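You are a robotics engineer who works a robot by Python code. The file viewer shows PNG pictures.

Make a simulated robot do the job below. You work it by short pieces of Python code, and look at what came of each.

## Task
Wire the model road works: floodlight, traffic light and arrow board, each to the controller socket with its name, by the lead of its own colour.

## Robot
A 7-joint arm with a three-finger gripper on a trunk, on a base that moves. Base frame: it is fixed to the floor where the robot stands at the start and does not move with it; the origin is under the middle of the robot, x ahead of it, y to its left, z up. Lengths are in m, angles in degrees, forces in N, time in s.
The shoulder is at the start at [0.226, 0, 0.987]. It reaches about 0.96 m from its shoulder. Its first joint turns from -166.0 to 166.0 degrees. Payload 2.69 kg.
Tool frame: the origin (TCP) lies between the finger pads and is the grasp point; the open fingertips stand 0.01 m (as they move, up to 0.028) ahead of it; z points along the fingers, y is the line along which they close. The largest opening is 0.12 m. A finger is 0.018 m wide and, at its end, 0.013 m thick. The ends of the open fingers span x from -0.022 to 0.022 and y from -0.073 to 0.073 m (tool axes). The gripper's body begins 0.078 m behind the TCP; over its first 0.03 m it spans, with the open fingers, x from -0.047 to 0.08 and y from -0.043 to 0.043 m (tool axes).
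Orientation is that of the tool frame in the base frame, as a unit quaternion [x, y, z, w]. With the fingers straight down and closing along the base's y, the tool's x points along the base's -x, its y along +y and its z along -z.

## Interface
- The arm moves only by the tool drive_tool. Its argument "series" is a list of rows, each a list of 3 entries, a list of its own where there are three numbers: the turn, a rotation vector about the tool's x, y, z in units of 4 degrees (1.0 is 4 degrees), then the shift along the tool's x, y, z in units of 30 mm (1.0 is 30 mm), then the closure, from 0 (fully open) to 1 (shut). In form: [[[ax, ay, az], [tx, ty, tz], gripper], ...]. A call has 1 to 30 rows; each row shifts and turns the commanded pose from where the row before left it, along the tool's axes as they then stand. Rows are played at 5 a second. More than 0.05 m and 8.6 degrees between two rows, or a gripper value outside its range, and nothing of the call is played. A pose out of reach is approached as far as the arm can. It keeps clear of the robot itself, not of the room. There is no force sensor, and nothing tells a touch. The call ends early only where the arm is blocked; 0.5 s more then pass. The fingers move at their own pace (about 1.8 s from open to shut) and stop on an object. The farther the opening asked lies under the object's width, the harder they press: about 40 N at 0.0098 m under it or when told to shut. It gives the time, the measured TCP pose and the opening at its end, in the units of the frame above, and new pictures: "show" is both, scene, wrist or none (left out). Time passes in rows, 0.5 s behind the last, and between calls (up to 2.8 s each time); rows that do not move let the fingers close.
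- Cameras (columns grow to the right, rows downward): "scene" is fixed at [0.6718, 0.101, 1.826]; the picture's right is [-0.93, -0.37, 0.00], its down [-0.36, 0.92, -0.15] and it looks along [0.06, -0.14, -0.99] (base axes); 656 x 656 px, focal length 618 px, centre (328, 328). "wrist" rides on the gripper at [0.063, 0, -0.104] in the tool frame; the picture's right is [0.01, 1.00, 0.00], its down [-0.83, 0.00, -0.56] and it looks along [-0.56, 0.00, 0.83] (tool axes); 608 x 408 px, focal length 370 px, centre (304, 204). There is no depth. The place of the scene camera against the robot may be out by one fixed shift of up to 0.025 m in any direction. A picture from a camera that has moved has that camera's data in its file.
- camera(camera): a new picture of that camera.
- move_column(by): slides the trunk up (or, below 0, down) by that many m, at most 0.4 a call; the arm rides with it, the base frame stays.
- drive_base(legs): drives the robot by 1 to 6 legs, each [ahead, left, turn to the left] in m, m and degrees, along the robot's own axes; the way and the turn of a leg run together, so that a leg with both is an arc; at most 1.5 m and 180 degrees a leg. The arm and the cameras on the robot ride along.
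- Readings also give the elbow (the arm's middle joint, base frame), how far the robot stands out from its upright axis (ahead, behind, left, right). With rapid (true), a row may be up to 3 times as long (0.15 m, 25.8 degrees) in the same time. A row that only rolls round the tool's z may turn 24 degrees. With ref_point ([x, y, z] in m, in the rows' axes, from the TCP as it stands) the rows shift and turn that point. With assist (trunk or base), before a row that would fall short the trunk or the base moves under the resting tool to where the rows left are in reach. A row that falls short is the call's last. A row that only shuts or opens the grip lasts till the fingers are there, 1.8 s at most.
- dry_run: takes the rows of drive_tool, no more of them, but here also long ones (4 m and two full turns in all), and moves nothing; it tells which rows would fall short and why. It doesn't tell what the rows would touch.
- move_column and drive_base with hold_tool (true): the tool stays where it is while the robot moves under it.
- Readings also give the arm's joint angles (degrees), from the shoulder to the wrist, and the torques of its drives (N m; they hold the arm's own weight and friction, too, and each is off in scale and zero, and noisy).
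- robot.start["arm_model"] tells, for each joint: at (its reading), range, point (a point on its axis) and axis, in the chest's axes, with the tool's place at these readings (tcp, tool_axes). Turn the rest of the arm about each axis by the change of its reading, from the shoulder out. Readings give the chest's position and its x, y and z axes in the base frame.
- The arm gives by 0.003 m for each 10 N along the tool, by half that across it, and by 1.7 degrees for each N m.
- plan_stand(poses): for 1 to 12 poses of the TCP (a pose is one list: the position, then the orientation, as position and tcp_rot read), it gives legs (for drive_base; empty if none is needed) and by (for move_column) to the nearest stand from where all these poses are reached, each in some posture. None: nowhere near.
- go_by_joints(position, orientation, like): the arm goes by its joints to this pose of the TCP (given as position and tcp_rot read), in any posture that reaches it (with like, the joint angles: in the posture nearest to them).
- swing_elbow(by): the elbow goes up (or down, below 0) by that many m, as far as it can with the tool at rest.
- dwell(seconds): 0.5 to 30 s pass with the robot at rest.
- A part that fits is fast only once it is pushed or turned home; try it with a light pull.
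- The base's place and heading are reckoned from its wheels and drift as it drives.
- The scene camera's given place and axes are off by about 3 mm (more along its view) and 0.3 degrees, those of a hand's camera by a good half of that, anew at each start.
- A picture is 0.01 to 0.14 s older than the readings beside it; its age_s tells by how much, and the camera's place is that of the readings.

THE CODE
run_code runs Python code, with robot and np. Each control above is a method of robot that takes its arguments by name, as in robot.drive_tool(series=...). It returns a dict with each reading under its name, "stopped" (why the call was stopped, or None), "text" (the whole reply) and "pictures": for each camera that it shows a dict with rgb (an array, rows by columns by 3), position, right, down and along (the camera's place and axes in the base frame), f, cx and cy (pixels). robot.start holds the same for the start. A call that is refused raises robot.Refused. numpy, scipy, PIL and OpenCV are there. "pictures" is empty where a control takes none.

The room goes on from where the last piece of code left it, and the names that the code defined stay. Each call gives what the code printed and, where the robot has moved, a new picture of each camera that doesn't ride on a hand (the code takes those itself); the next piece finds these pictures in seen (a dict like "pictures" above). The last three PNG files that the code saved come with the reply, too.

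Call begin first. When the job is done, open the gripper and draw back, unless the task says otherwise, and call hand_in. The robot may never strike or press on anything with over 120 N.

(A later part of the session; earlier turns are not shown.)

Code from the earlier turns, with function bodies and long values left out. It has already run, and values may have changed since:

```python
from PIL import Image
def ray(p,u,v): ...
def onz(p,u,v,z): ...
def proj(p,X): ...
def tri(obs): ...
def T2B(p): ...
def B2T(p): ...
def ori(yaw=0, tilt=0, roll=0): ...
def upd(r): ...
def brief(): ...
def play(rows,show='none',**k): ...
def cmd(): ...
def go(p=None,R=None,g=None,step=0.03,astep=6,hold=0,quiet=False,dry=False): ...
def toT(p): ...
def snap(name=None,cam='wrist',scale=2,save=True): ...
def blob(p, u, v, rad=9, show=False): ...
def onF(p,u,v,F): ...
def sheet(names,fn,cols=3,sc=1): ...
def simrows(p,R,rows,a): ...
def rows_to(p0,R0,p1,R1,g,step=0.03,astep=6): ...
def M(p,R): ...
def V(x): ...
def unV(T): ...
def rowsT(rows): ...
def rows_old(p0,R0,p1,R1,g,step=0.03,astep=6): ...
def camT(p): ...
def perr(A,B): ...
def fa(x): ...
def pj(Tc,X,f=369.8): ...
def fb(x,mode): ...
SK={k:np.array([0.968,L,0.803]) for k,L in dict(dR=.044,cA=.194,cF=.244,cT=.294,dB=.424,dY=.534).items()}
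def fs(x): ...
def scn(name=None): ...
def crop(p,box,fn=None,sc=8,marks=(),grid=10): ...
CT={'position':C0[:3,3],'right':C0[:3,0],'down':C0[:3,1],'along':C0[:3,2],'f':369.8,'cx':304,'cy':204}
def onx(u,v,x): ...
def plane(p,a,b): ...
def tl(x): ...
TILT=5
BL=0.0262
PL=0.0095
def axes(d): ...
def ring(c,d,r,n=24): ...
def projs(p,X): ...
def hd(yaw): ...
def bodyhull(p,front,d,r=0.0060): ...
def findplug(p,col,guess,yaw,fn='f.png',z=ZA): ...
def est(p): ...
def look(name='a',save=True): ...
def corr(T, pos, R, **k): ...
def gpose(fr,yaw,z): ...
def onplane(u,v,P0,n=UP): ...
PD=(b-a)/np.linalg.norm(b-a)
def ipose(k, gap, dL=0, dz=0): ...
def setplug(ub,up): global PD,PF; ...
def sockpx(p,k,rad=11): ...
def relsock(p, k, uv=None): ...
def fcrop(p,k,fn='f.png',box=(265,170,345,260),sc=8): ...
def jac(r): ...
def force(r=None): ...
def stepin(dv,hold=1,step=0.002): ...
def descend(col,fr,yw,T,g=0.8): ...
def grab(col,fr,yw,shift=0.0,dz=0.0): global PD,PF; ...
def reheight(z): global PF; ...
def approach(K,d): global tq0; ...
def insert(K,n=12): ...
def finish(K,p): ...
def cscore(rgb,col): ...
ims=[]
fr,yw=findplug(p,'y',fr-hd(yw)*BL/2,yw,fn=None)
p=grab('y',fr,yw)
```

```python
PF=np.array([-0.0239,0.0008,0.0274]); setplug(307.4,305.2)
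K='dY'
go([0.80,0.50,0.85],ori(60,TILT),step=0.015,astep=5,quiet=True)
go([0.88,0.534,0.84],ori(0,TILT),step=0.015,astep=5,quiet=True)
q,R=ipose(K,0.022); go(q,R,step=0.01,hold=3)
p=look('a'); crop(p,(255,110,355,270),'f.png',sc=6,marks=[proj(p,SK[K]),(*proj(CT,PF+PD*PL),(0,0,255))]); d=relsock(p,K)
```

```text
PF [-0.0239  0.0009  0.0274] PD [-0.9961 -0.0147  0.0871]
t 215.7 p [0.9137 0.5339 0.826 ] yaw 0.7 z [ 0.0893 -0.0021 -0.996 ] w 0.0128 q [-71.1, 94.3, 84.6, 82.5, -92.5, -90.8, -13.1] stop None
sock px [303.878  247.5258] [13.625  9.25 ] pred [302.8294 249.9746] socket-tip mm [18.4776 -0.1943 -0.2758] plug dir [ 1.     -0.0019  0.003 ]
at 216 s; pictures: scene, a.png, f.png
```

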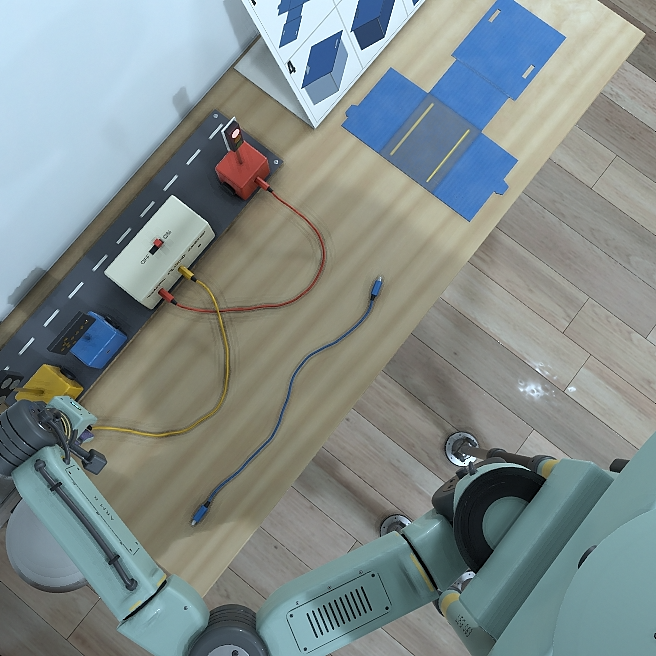

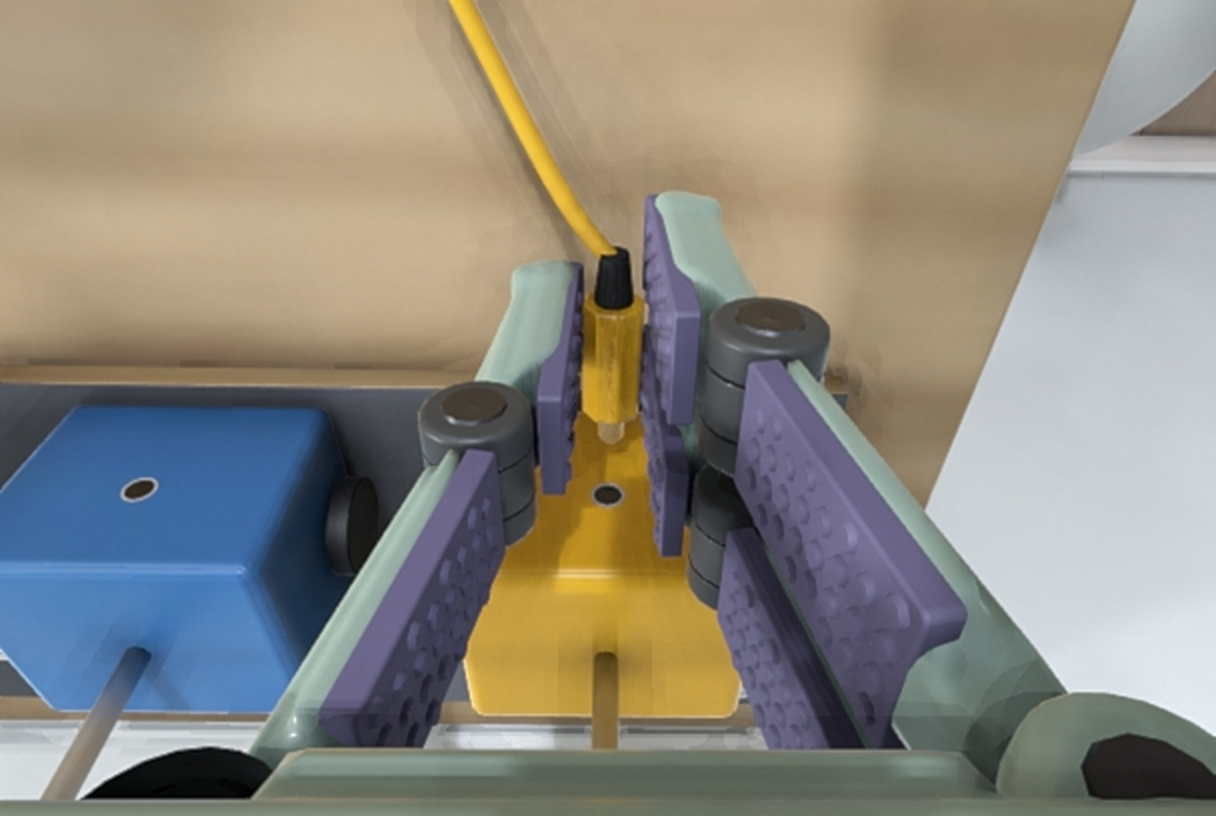

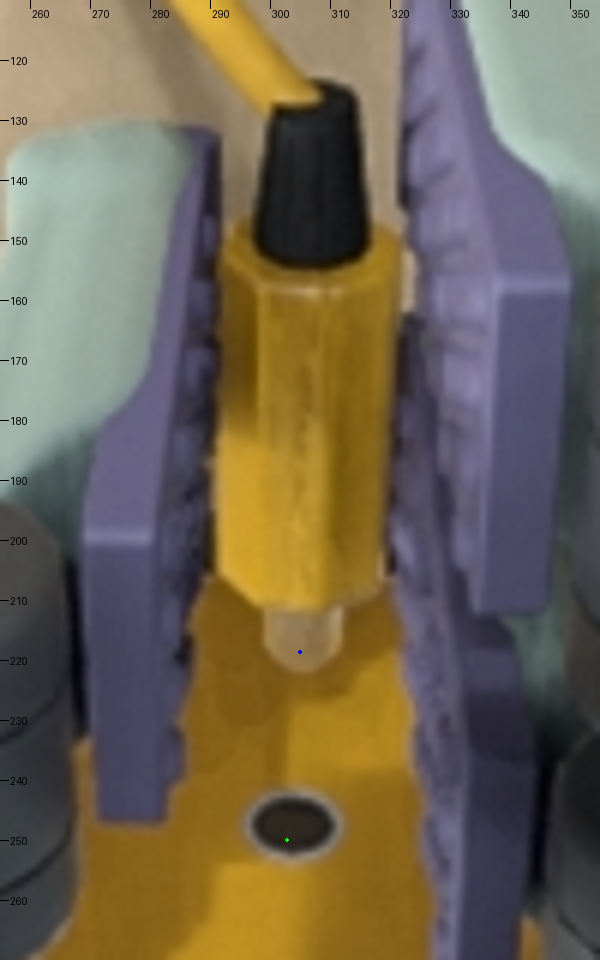

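```python
SK['dY'][0]=0.9679; SK['dB'][0]=0.9682
setplug(307.1,305.4); d=relsock(p,K)
tgt=approach(K,d)
```

```text
PF [-0.0239  0.0009  0.0274] PD [-0.9962 -0.0095  0.0872]
sock px [303.878  247.5258] [13.625  9.25 ] pred [302.8725 248.0481] socket-tip mm [17.8129 -0.3077  0.3743] plug dir [1.     0.0034 0.0029]
sock px [304.     238.8735] [13.5   9.25] pred [301.5776 239.4133] socket-tip mm [12.074  -0.3359  0.434 ] plug dir [1.     0.0046 0.0033]
sock px [304.9224 237.1996] [13.875  9.25 ] pred [303.36   237.7075] socket-tip mm [9.5996 0.0416 1.8632] plug dir [1.     0.0046 0.0023]
sock px [305.9332 229.3604] [14.125  8.875] pred [306.619  230.6263] socket-tip mm [ 6.6835  0.433  -0.2365] plug dir [1.     0.0038 0.002 ]
sock px [305.8146 226.4581] [14.    8.75] pred [305.6837 228.5694] socket-tip mm [4.6464 0.3343 0.0475] plug dir [1.     0.0035 0.0024]
targets [[-0.4999 -0.3511 -1.0318]
 [ 0.0997 -0.3095  0.8314]
 [ 0.0434  0.1068 -0.1504]
 [ 0.0879  0.2006  0.0285]]
tip-sock mm [-0.8  1.  -0.2] meas-cmd [ 3.4  1.3 -2.1 -0.2 -0.2 -0. ] F [-0.  -0.4 -0.3] 0.0128 None
tip-sock mm [-0.2 -0.2 -0.3] meas-cmd [ 2.1  0.1 -2.2 -0.2 -0.  -0.1] F [1.2 0.5 0.2] 0.0128 None
at 221 s; pictures: scene, f.png
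```

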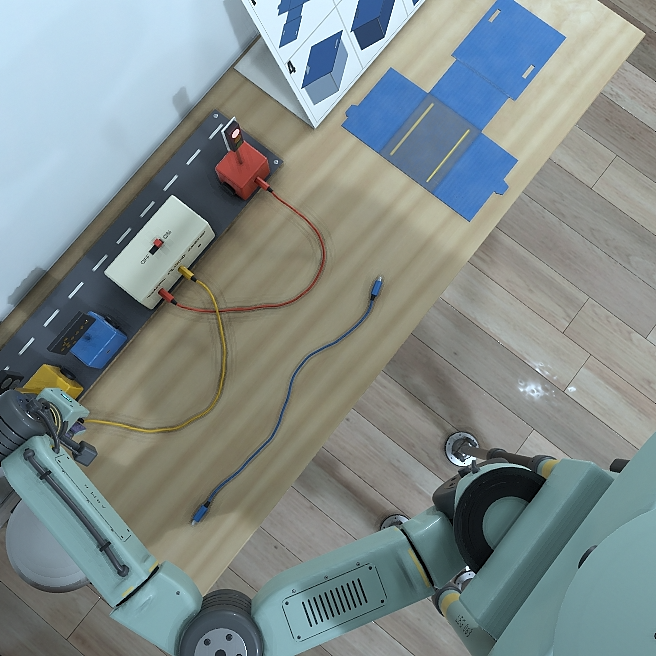

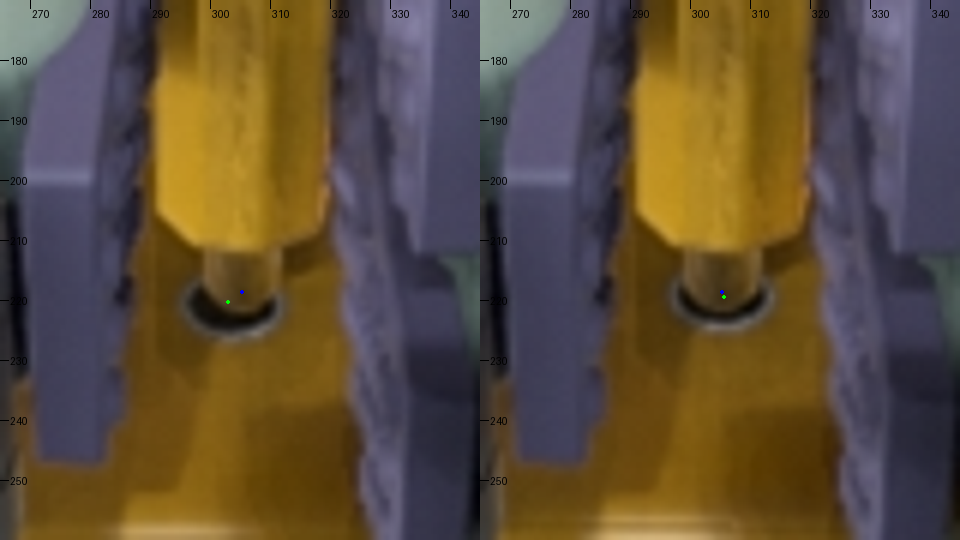

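```python
p=insert(K)
```

```text
tip-sock mm [ 1.6  0.3 -0.7] meas-cmd [ 1.9  0.6 -2.5 -0.1  0.  -0.1] F [3.2 0.5 0.3] 0.0128 None
tip-sock mm [ 3.3  0.1 -0.7] meas-cmd [ 1.7  0.4 -2.5 -0.2  0.1 -0. ] F [4.5 0.3 0.5] 0.0128 None
tip-sock mm [5.  1.  0.3] meas-cmd [ 1.4  1.4 -1.3 -0.2  0.3 -0.1] F [8.  0.9 0. ] 0.0128 None
tip-sock mm [ 7.6  0.9 -0.3] meas-cmd [ 2.1  1.3 -1.9 -0.2  0.3 -0.2] F [ 8.3  1.2 -0.1] 0.0128 None
tip-sock mm [ 8.5  0.6 -0.7] meas-cmd [ 1.   1.  -2.3 -0.2  0.4 -0.2] F [8.1 1.5 0.5] 0.0128 None
tip-sock mm [ 9.6  0.7 -0.8] meas-cmd [ 0.1  1.  -2.4 -0.2  0.3 -0.1] F [8.6 1.6 0.1] 0.0128 None
tip-sock mm [ 9.6  0.7 -0.8] meas-cmd [-1.8  1.2 -2.1 -0.3  0.8 -0.1] F [13.5  2.7  2.1] 0.0128 None
tip-sock mm [ 8.8  0.7 -0.5] meas-cmd [-4.4  1.2 -1.2 -0.5  1.1 -0.3] F [19.1  5.4  1.7] 0.0128 None
stop force
at 225 s; pictures: scene, f.png
```

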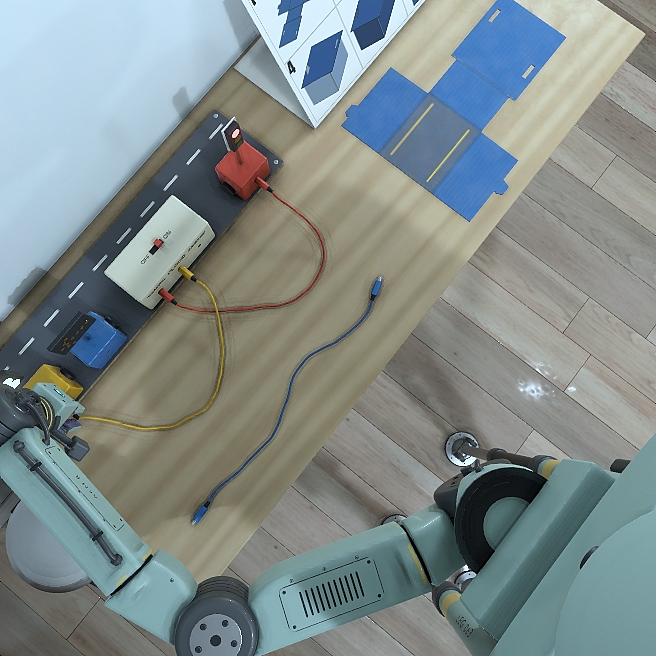

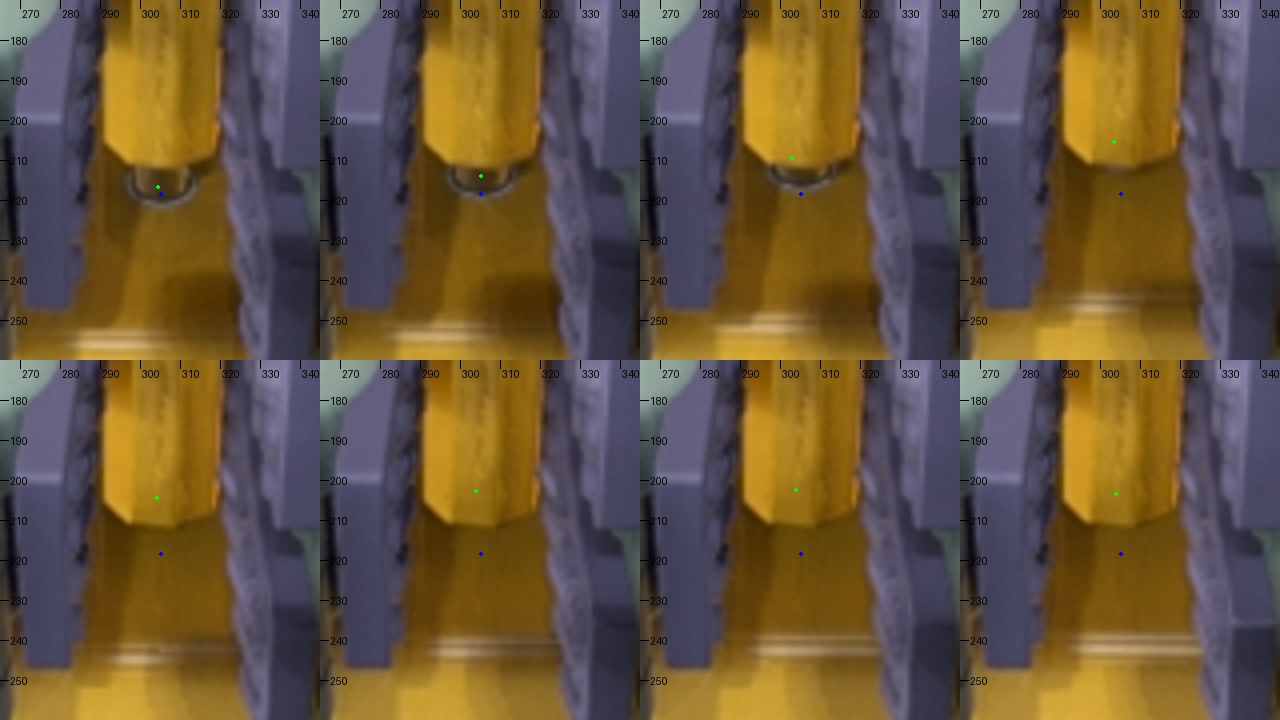

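```python
p=finish(K,p)
go([0.82,0.40,0.90],ori(-10,TILT),quiet=True)
go([0.70,0.09,0.86],ori(-70,TILT),g=0.76,quiet=True)
p=look('b',False); fr,yw=findplug(p,'b',[.6936,.0576],-70,fn=None)
go(*gpose(fr,yw,0.815),g=0.76,hold=2)
p=look('b'); fr,yw=findplug(p,'b',[.6936,.0576],yw,fn=None)
```

```text
tip-sock mm [ 9.1  1.2 -0.8] meas-cmd [ 2.1  1.5 -2.1 -0.1  0.2 -0.1] F [4.2 0.5 0.8] 0.0128 None
tip-sock mm [ 9.1  1.2 -0.8] meas-cmd [ 3.2  1.6 -2.1 -0.2  0.1 -0.1] F [2.9 1.1 0.7] 0.0128 None
tip-sock mm [ 8.9  0.5 -1. ] meas-cmd [ 4.1  0.9 -2.5 -0.1 -0.2 -0.3] F [-1.5  2.1  0.9] 0.0128 None
tip-sock mm [ 9.1  1.2 -0.6] meas-cmd [ 5.4  1.6 -2.3 -0.3 -0.5 -0.2] F [-5.4  1.9  0.8] 0.0128 None
tip-sock mm [ 9.3  0.7 -0.2] meas-cmd [-3.1  1.2 -1.2 -0.3  0.7 -0.3] F [15.8  4.7 -1.5] 0.0128 None
tip-sock mm [ 9.6  1.3 -0.9] meas-cmd [ 1.8  1.7 -2.1 -0.2  0.3 -0.2] F [7.  2.5 0.1] 0.0128 None
t 234.3 p [0.9115 0.5354 0.8757] yaw 0.6 z [ 0.0906  0.0021 -0.9959] w 0.0261 q [-70.8, 98.1, 81.6, 80.8, -95.6, -94.5, -12.3] stop None
plug front [0.6978 0.0596 0.7645] yaw -32.3 r 0.0047 med res 0.98
t 240.8 p [0.6798 0.0739 0.8121] yaw -32.3 z [ 0.074  -0.0501 -0.996 ] w 0.0293 q [-40.1, 101.9, 84.4, 137.2, -97.6, -82.8, -66.1] stop None
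plug front [0.6997 0.0436 0.7645] yaw -72.0 r 0.0058 med res 0.23
at 241 s; pictures: scene, f.png, a.png, b.png
```

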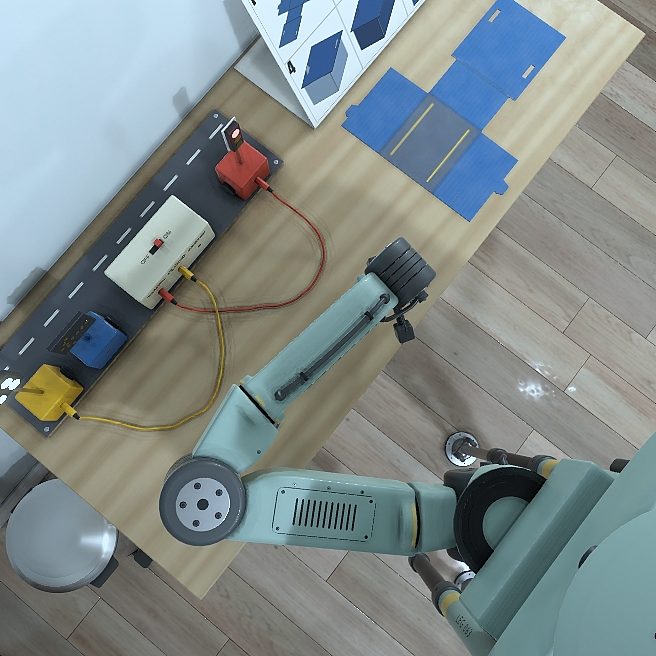

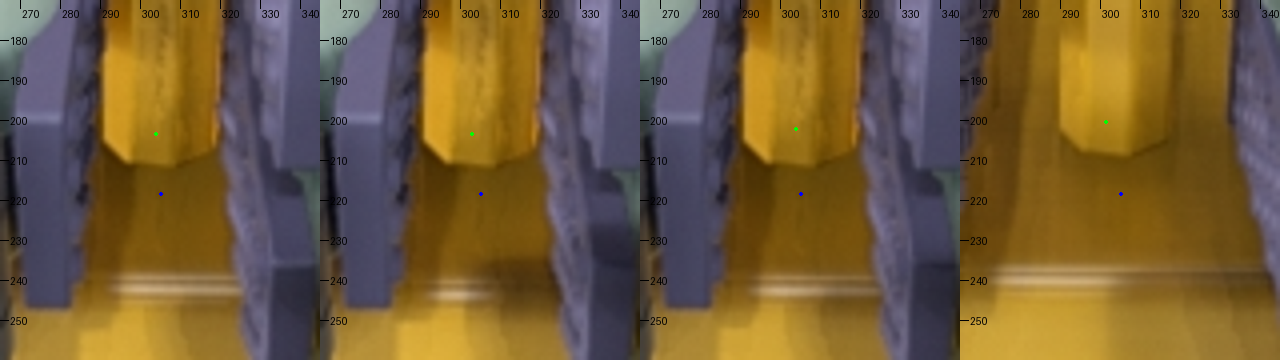

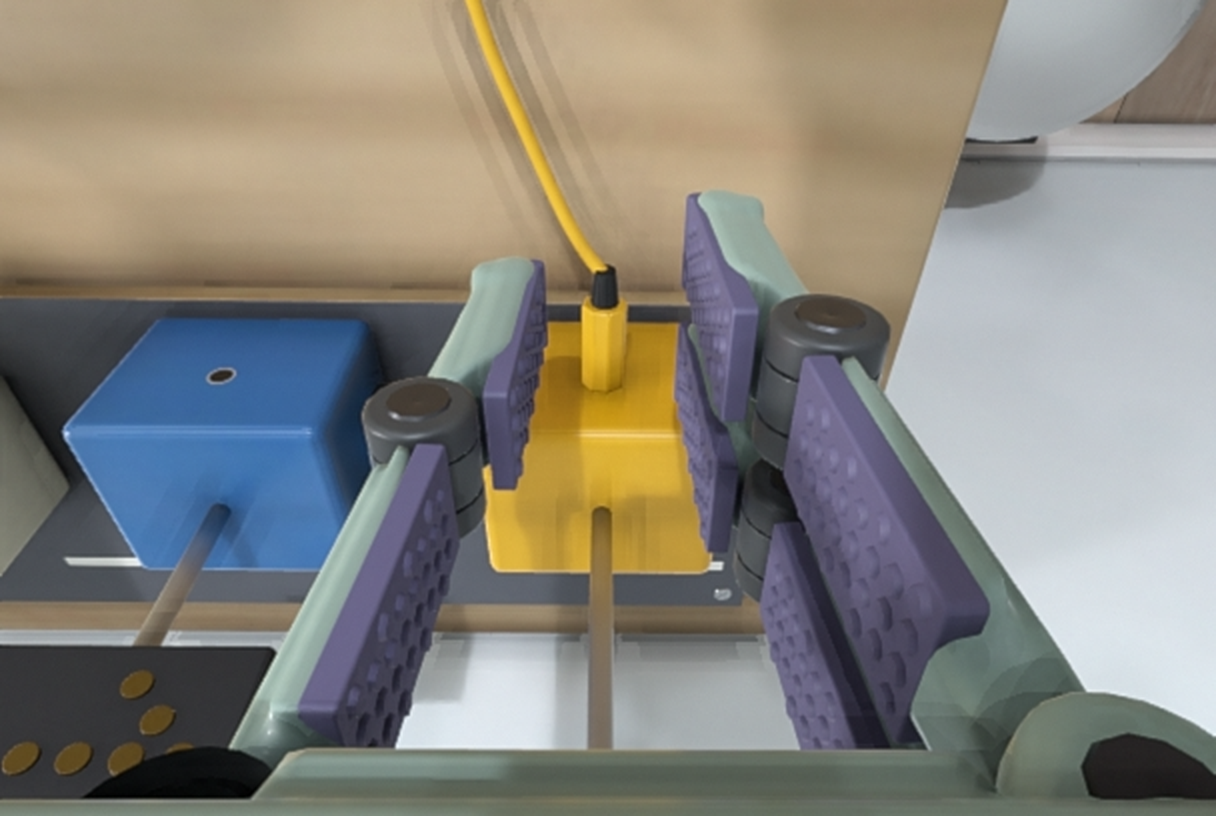

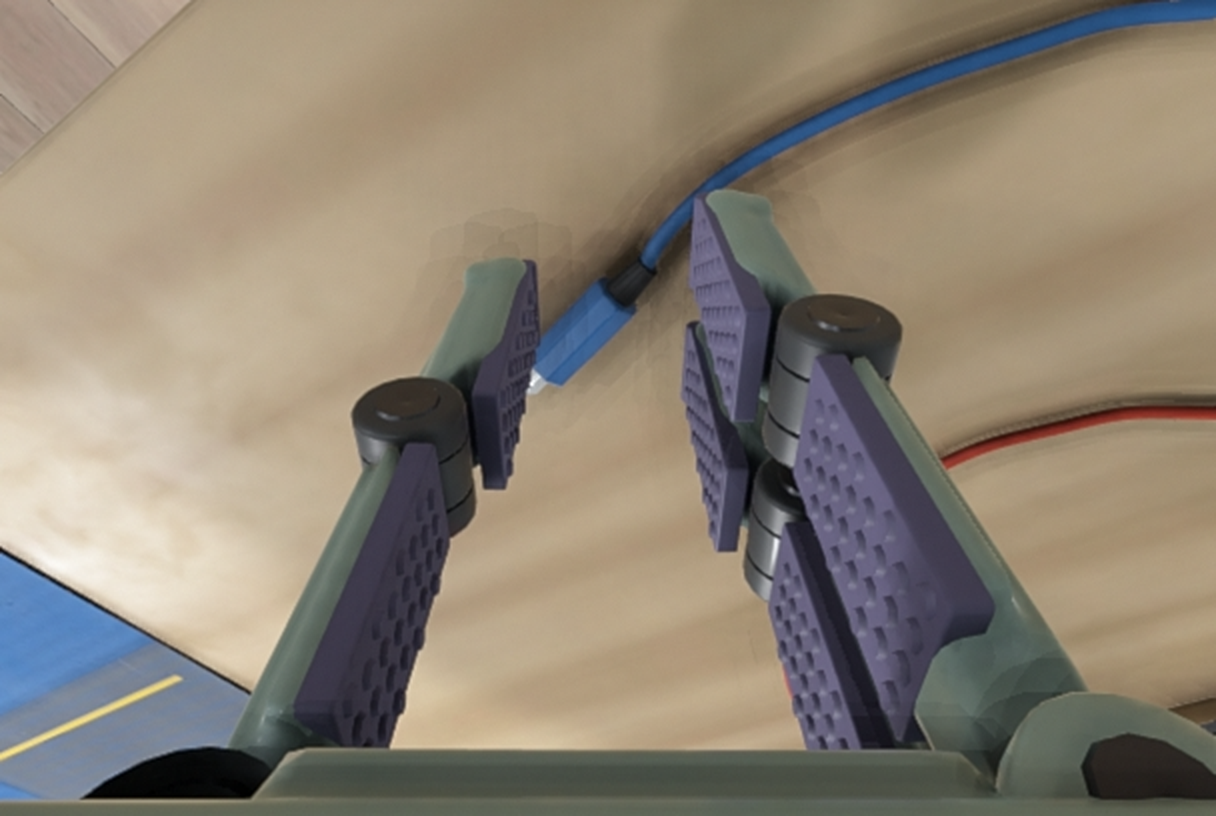

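```python
def cscore(rgb,col):
    a=rgb.astype(float)+5; R,G,B=a[...,0],a[...,1],a[...,2]
    if col=='r': return (R-G)/(R+G)-0.22
    if col=='y': return (G-B)/(G+B)-0.28
    if col=='b': return np.minimum((G-R)/(G+R)-0.08,(B-G)/(B+G)-0.03)
go(*gpose(fr,yw,0.815),g=0.76,hold=2)
p=look('a'); fr,yw=findplug(p,'b',[.6936,.0576],yw)
```

```text
t 242.8 p [0.6954 0.0677 0.8114] yaw -72.1 z [ 0.0282 -0.0845 -0.996 ] w 0.0293 q [-40.3, 97.8, 83.6, 133.5, -98.0, -84.4, -22.2] stop None
plug front [0.6995 0.0426 0.7645] yaw -72.6 r 0.0056 med res 0.10
at 243 s; pictures: scene, a.png, f.png
```

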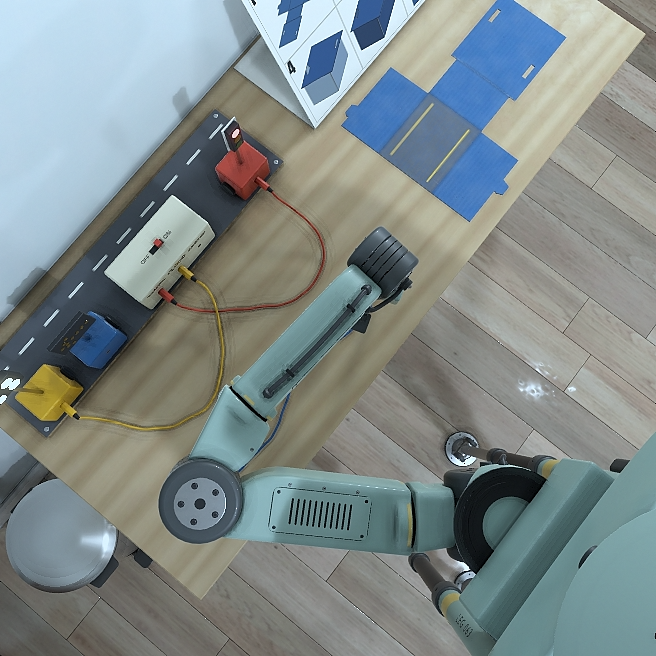

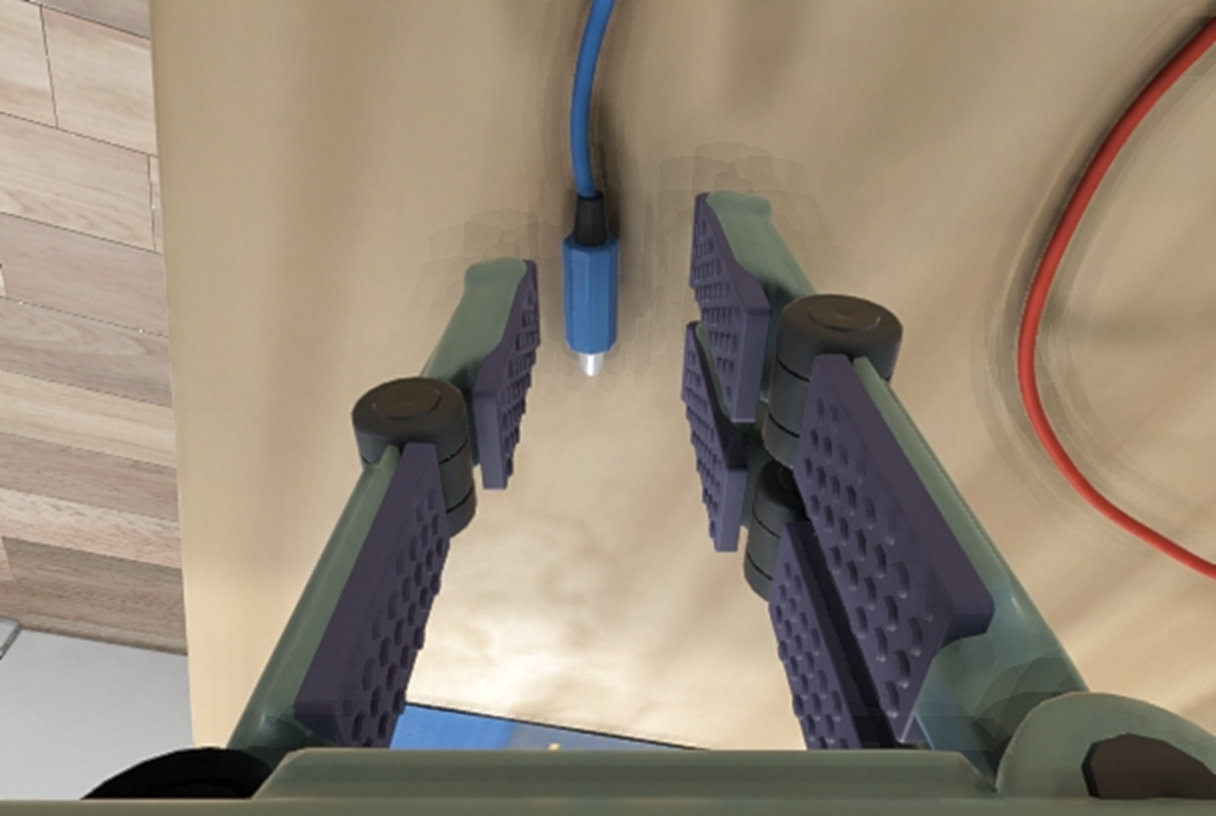

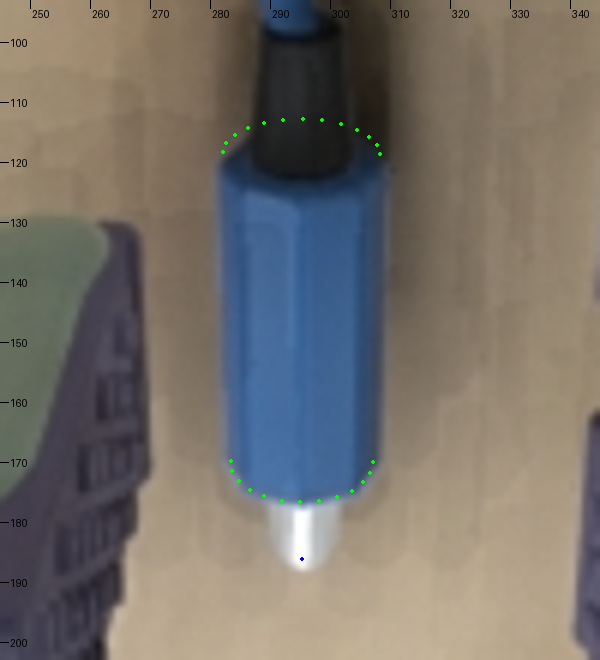

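```python
fr,yw,p=descend('b',fr,yw,p['T'],g=0.78)
crop(p,(255,90,355,230),'f.png',sc=6);
```

```text
plug front [0.6999 0.0425 0.7645] yaw -72.6 r 0.0054 med res 0.14
[0.6917 0.0676 0.7962] [0.6913 0.0669 0.7895]
plug front [0.699  0.0423 0.7645] yaw -72.8 r 0.0055 med res 0.14
[0.6908 0.0681 0.7905] [0.6905 0.0667 0.7895]
plug front in tool [-0.0246  0.0001  0.0284] [0.25, 12.28, -8.71, -1.06, 0.08, 0.15, -0.05]
at 245 s; pictures: scene, a.png, f.png
```

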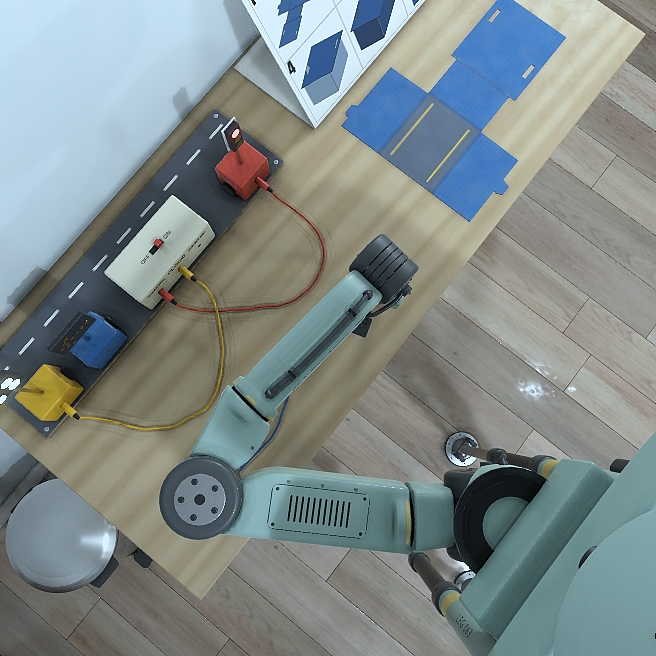

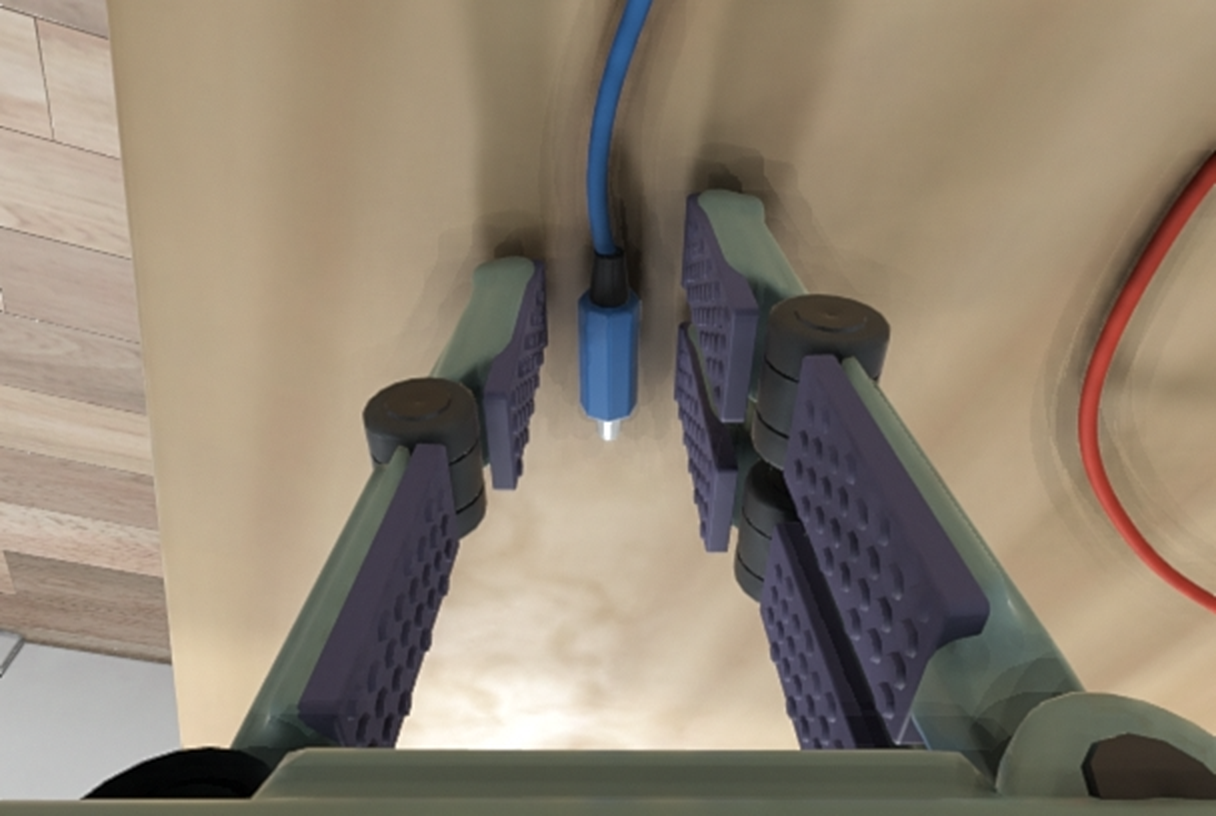

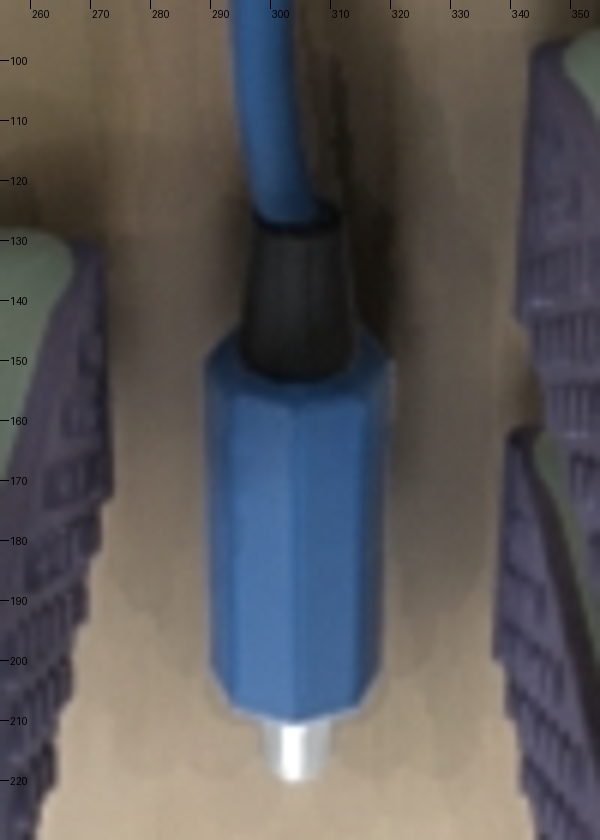

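```python
p=grab('b',fr,yw,dz=-0.0006)
```

```text
t 248.5 p [0.6908 0.0681 0.7895] yaw -72.6 z [ 0.0324 -0.0802 -0.9962] w 0.0122 q [-39.9, 96.3, 86.9, 134.8, -94.3, -83.2, -22.9] stop None
plug front [0.6991 0.043  0.7645] yaw -76.3 r 0.0055 med res 0.42
[0.6905 0.0685 0.7896] [-0.0246  0.0004  0.0274] [-0.9941 -0.0644  0.0869]
t 250.1 p [0.689  0.0714 0.8299] yaw -72.7 z [ 0.0322 -0.0847 -0.9959] w 0.0122 q [-40.8, 99.1, 80.5, 134.1, -100.9, -85.8, -22.0] stop None
at 250 s; pictures: scene, f.png
```

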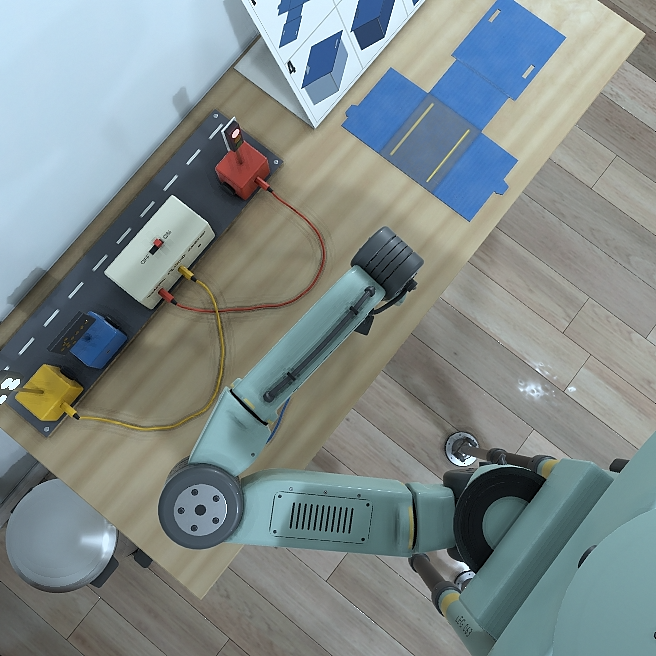

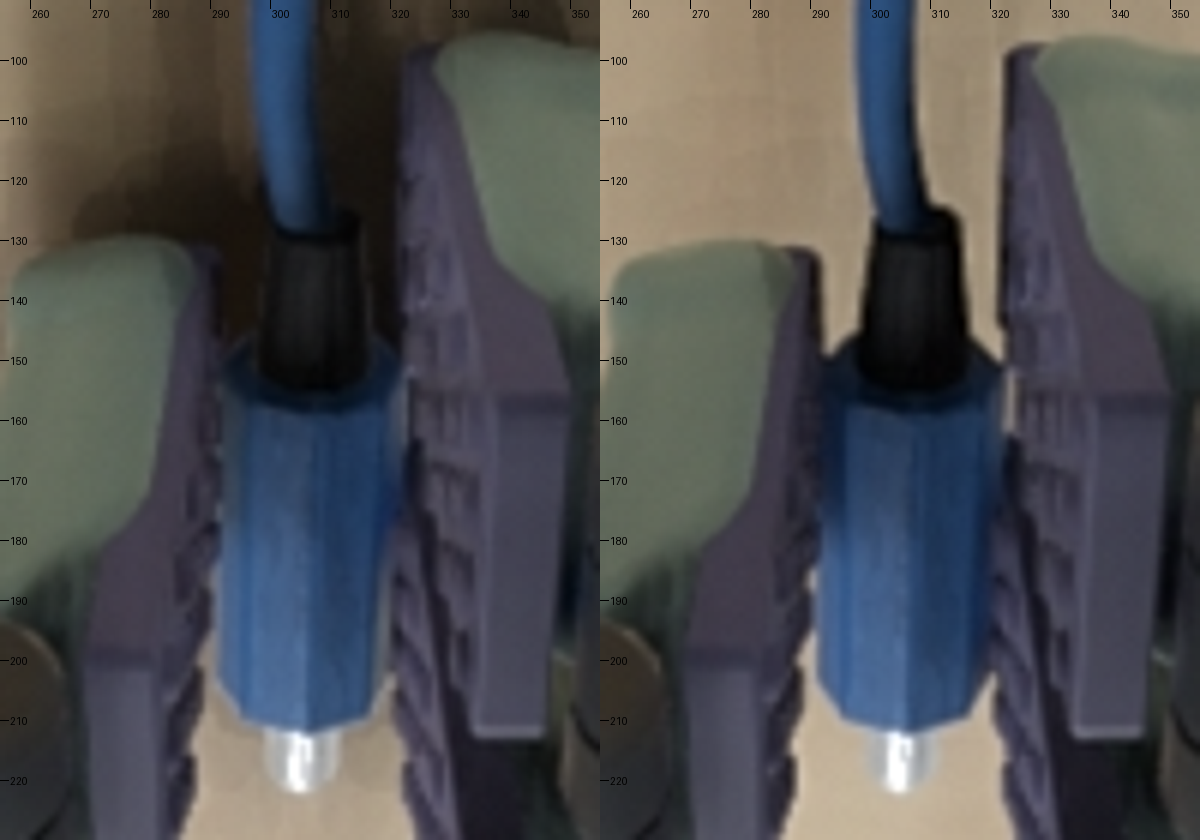

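```python
PF=np.array([-0.0241,0.0008,0.0274]); setplug(307.3,305.0)
K='cA'
go([0.74,0.13,0.91],ori(-60,TILT),step=0.015,astep=5,quiet=True)
go([0.89,0.19,0.89],ori(0,TILT),step=0.015,astep=5,quiet=True)
q,R=ipose(K,0.021); go(q,R,step=0.01,hold=3)
p=look('a'); crop(p,(255,110,355,270),'f.png',sc=6,marks=[proj(p,SK[K]),(*proj(CT,PF+PD*PL),(0,0,255))]); d=relsock(p,K)
```

```text
PF [-0.0241  0.0008  0.0274] PD [-0.9961 -0.016   0.0871]
t 257.4 p [0.9159 0.1945 0.8247] yaw 0.7 z [ 0.0932 -0.0015 -0.9956] w 0.0122 q [-44.9, 101.5, 89.9, 99.7, -97.0, -85.1, -56.3] stop None
sock px [302.8408 248.4112] [13.75   9.875] pred [300.954  248.6981] socket-tip mm [16.9774 -0.5909  1.6139] plug dir [ 1.     -0.0025  0.0062]
at 258 s; pictures: scene, a.png, f.png
```

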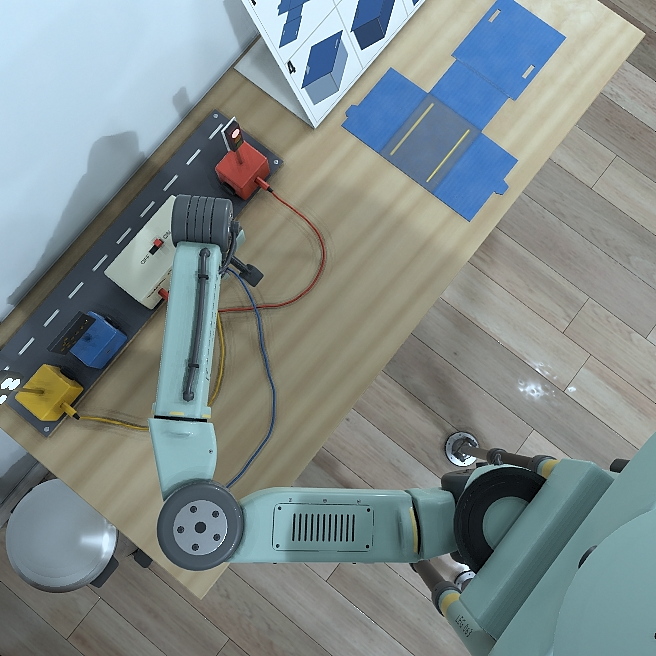

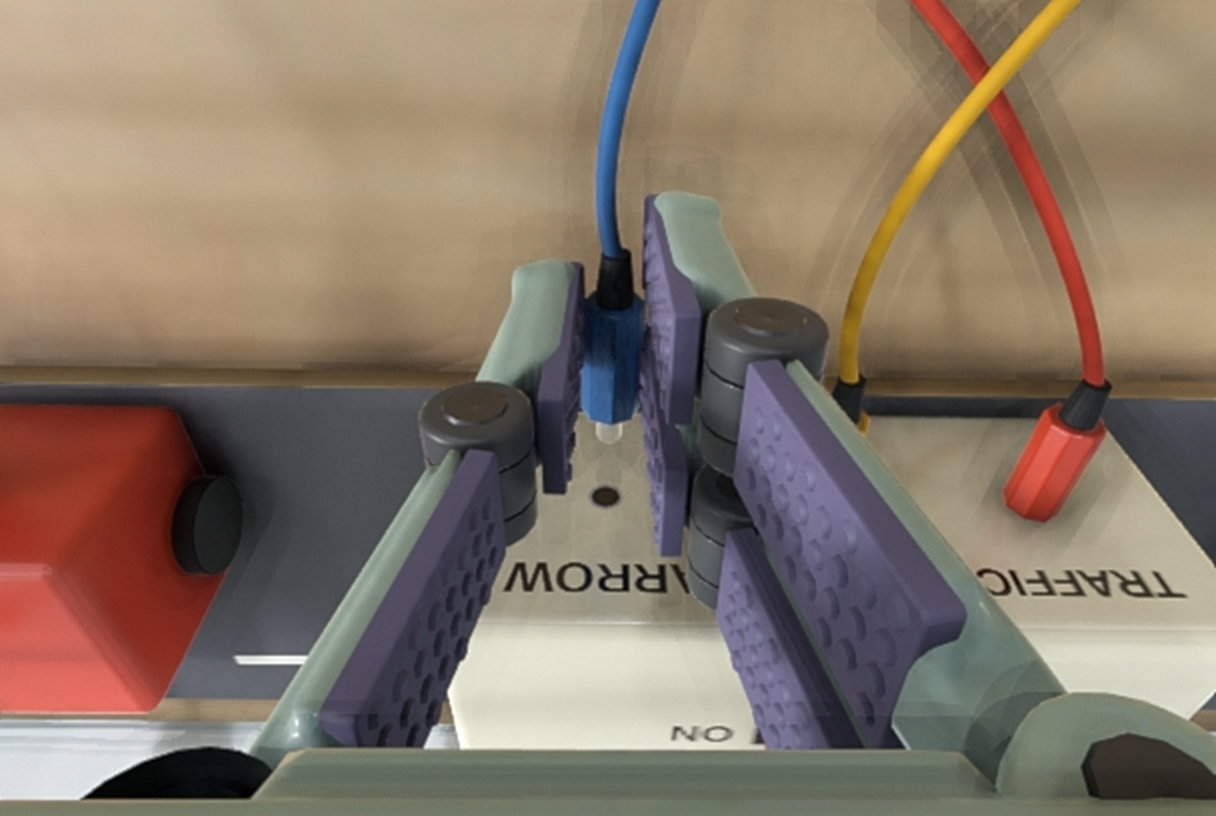

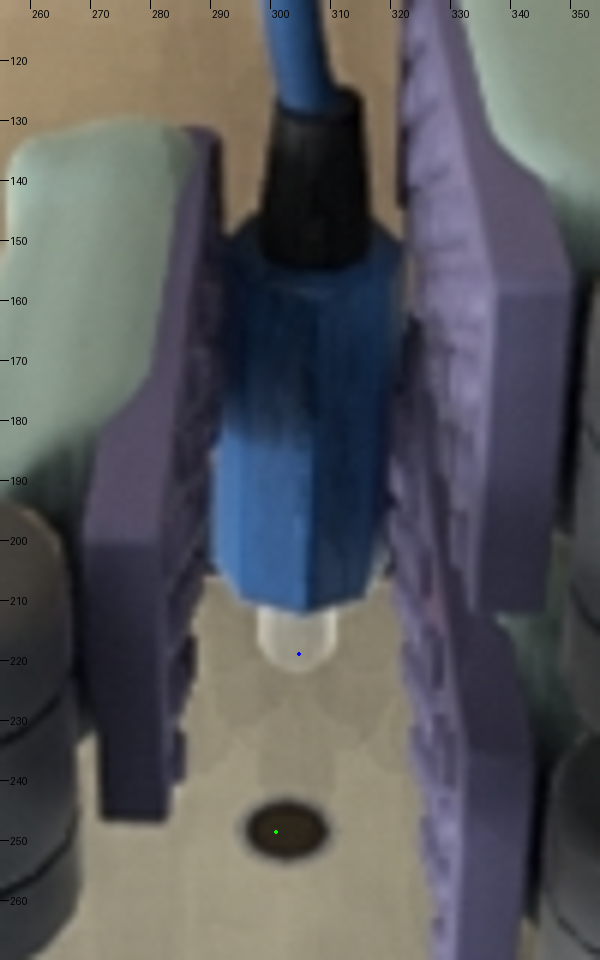

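```python
setplug(307.7,304.4)
q,R=ipose(K,0.02); go(R=R,hold=2,quiet=True); p=look('a',False); d=relsock(p,K)
tgt=approach(K,d)
```

```text
PF [-0.0241  0.0006  0.0274] PD [-0.9958 -0.0268  0.0871]
sock px [301.9651 248.4413] [13.75   9.875] pred [299.508  248.4934] socket-tip mm [17.3544 -0.538   1.3032] plug dir [ 1.     -0.0041  0.0073]
sock px [303.728  237.0974] [14.375  9.75 ] pred [302.7862 237.0768] socket-tip mm [10.8266  0.1089  0.3741] plug dir [ 1.     -0.0041  0.0078]
sock px [304.1347 235.0223] [13.875  9.5  ] pred [302.2566 233.4913] socket-tip mm [8.9294 0.2524 0.9536] plug dir [ 1.     -0.0034  0.0069]
sock px [301.731 228.333] [14.625  9.375] pred [300.3201 227.334 ] socket-tip mm [ 6.6024 -0.9295 -0.9922] plug dir [ 1.     -0.0052  0.0051]
sock px [304.1399 226.8161] [14.125  8.875] pred [301.4489 226.5243] socket-tip mm [ 5.2342  0.1324 -0.5572] plug dir [ 1.     -0.0055  0.0053]
targets [[-0.2968  0.2087  0.0917]
 [-0.3674  0.4611  1.0453]
 [-0.2368 -0.5693 -0.3284]
 [ 0.4405  0.0794 -0.3343]]
tip-sock mm [-1.6  0.  -0.3] meas-cmd [ 4.8  0.8 -2.1 -0.2 -0.3 -0.2] F [-0.4 -0.  -0.3] 0.0122 None
tip-sock mm [-1.2  0.3  0. ] meas-cmd [ 3.2  1.  -1.8 -0.2 -0.3 -0.2] F [-0.3 -0.  -0.5] 0.0122 None
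at 268 s; pictures: scene, f.png
```

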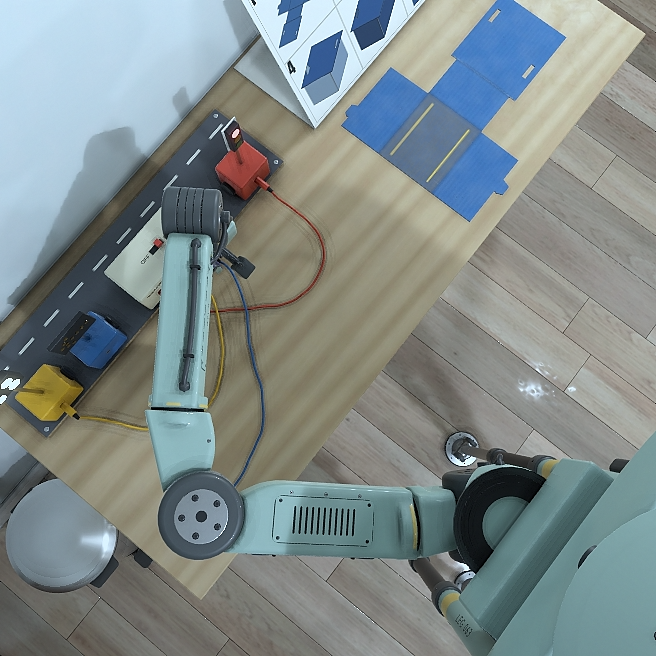

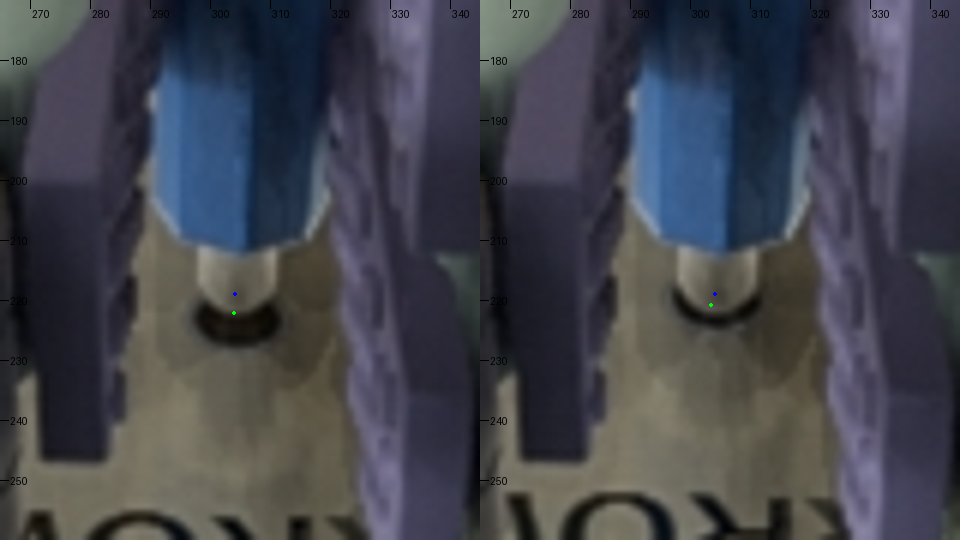

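```python
p=insert(K)
```

```text
tip-sock mm [ 0.3  1.3 -0. ] meas-cmd [ 2.7  2.2 -1.8 -0.2 -0.4 -0.3] F [-0.   0.6  0.7] 0.0122 None
tip-sock mm [ 2.  -0.  -0.9] meas-cmd [ 2.5  0.8 -2.6 -0.2 -0.2 -0.3] F [2.5 0.7 0.2] 0.0122 None
tip-sock mm [ 3.   1.6 -0.9] meas-cmd [ 1.4  2.4 -2.6 -0.2 -0.1 -0.3] F [ 4.3  0.8 -0.3] 0.0122 None
tip-sock mm [ 4.4  0.3 -0.3] meas-cmd [ 0.9  0.8 -1.9  0.  -0.   0. ] F [6.3 1.3 0.1] 0.0122 None
tip-sock mm [ 5.9  0.8 -0.9] meas-cmd [ 0.5  1.3 -2.4  0.1  0.2  0. ] F [ 9.8  1.6 -0.1] 0.0122 None
tip-sock mm [ 8.1  0.3 -0.5] meas-cmd [ 0.7  0.8 -2.   0.   0.2 -0.1] F [7.9 1.1 0.3] 0.0122 None
tip-sock mm [ 9.3  0.7 -0.7] meas-cmd [-0.1  1.1 -2.1  0.1  0.2  0.1] F [11.8 -0.3 -0.5] 0.0122 None
tip-sock mm [ 9.2  0.6 -0.6] meas-cmd [-2.1  1.  -2.   0.2  0.4  0.1] F [14.4 -0.7  0.1] 0.0122 None
tip-sock mm [ 9.1  0.9 -0.5] meas-cmd [-4.   1.2 -1.6  0.2  0.8  0.1] F [20.  -0.2  1.2] 0.0122 None
stop force
at 272 s; pictures: scene, f.png
```

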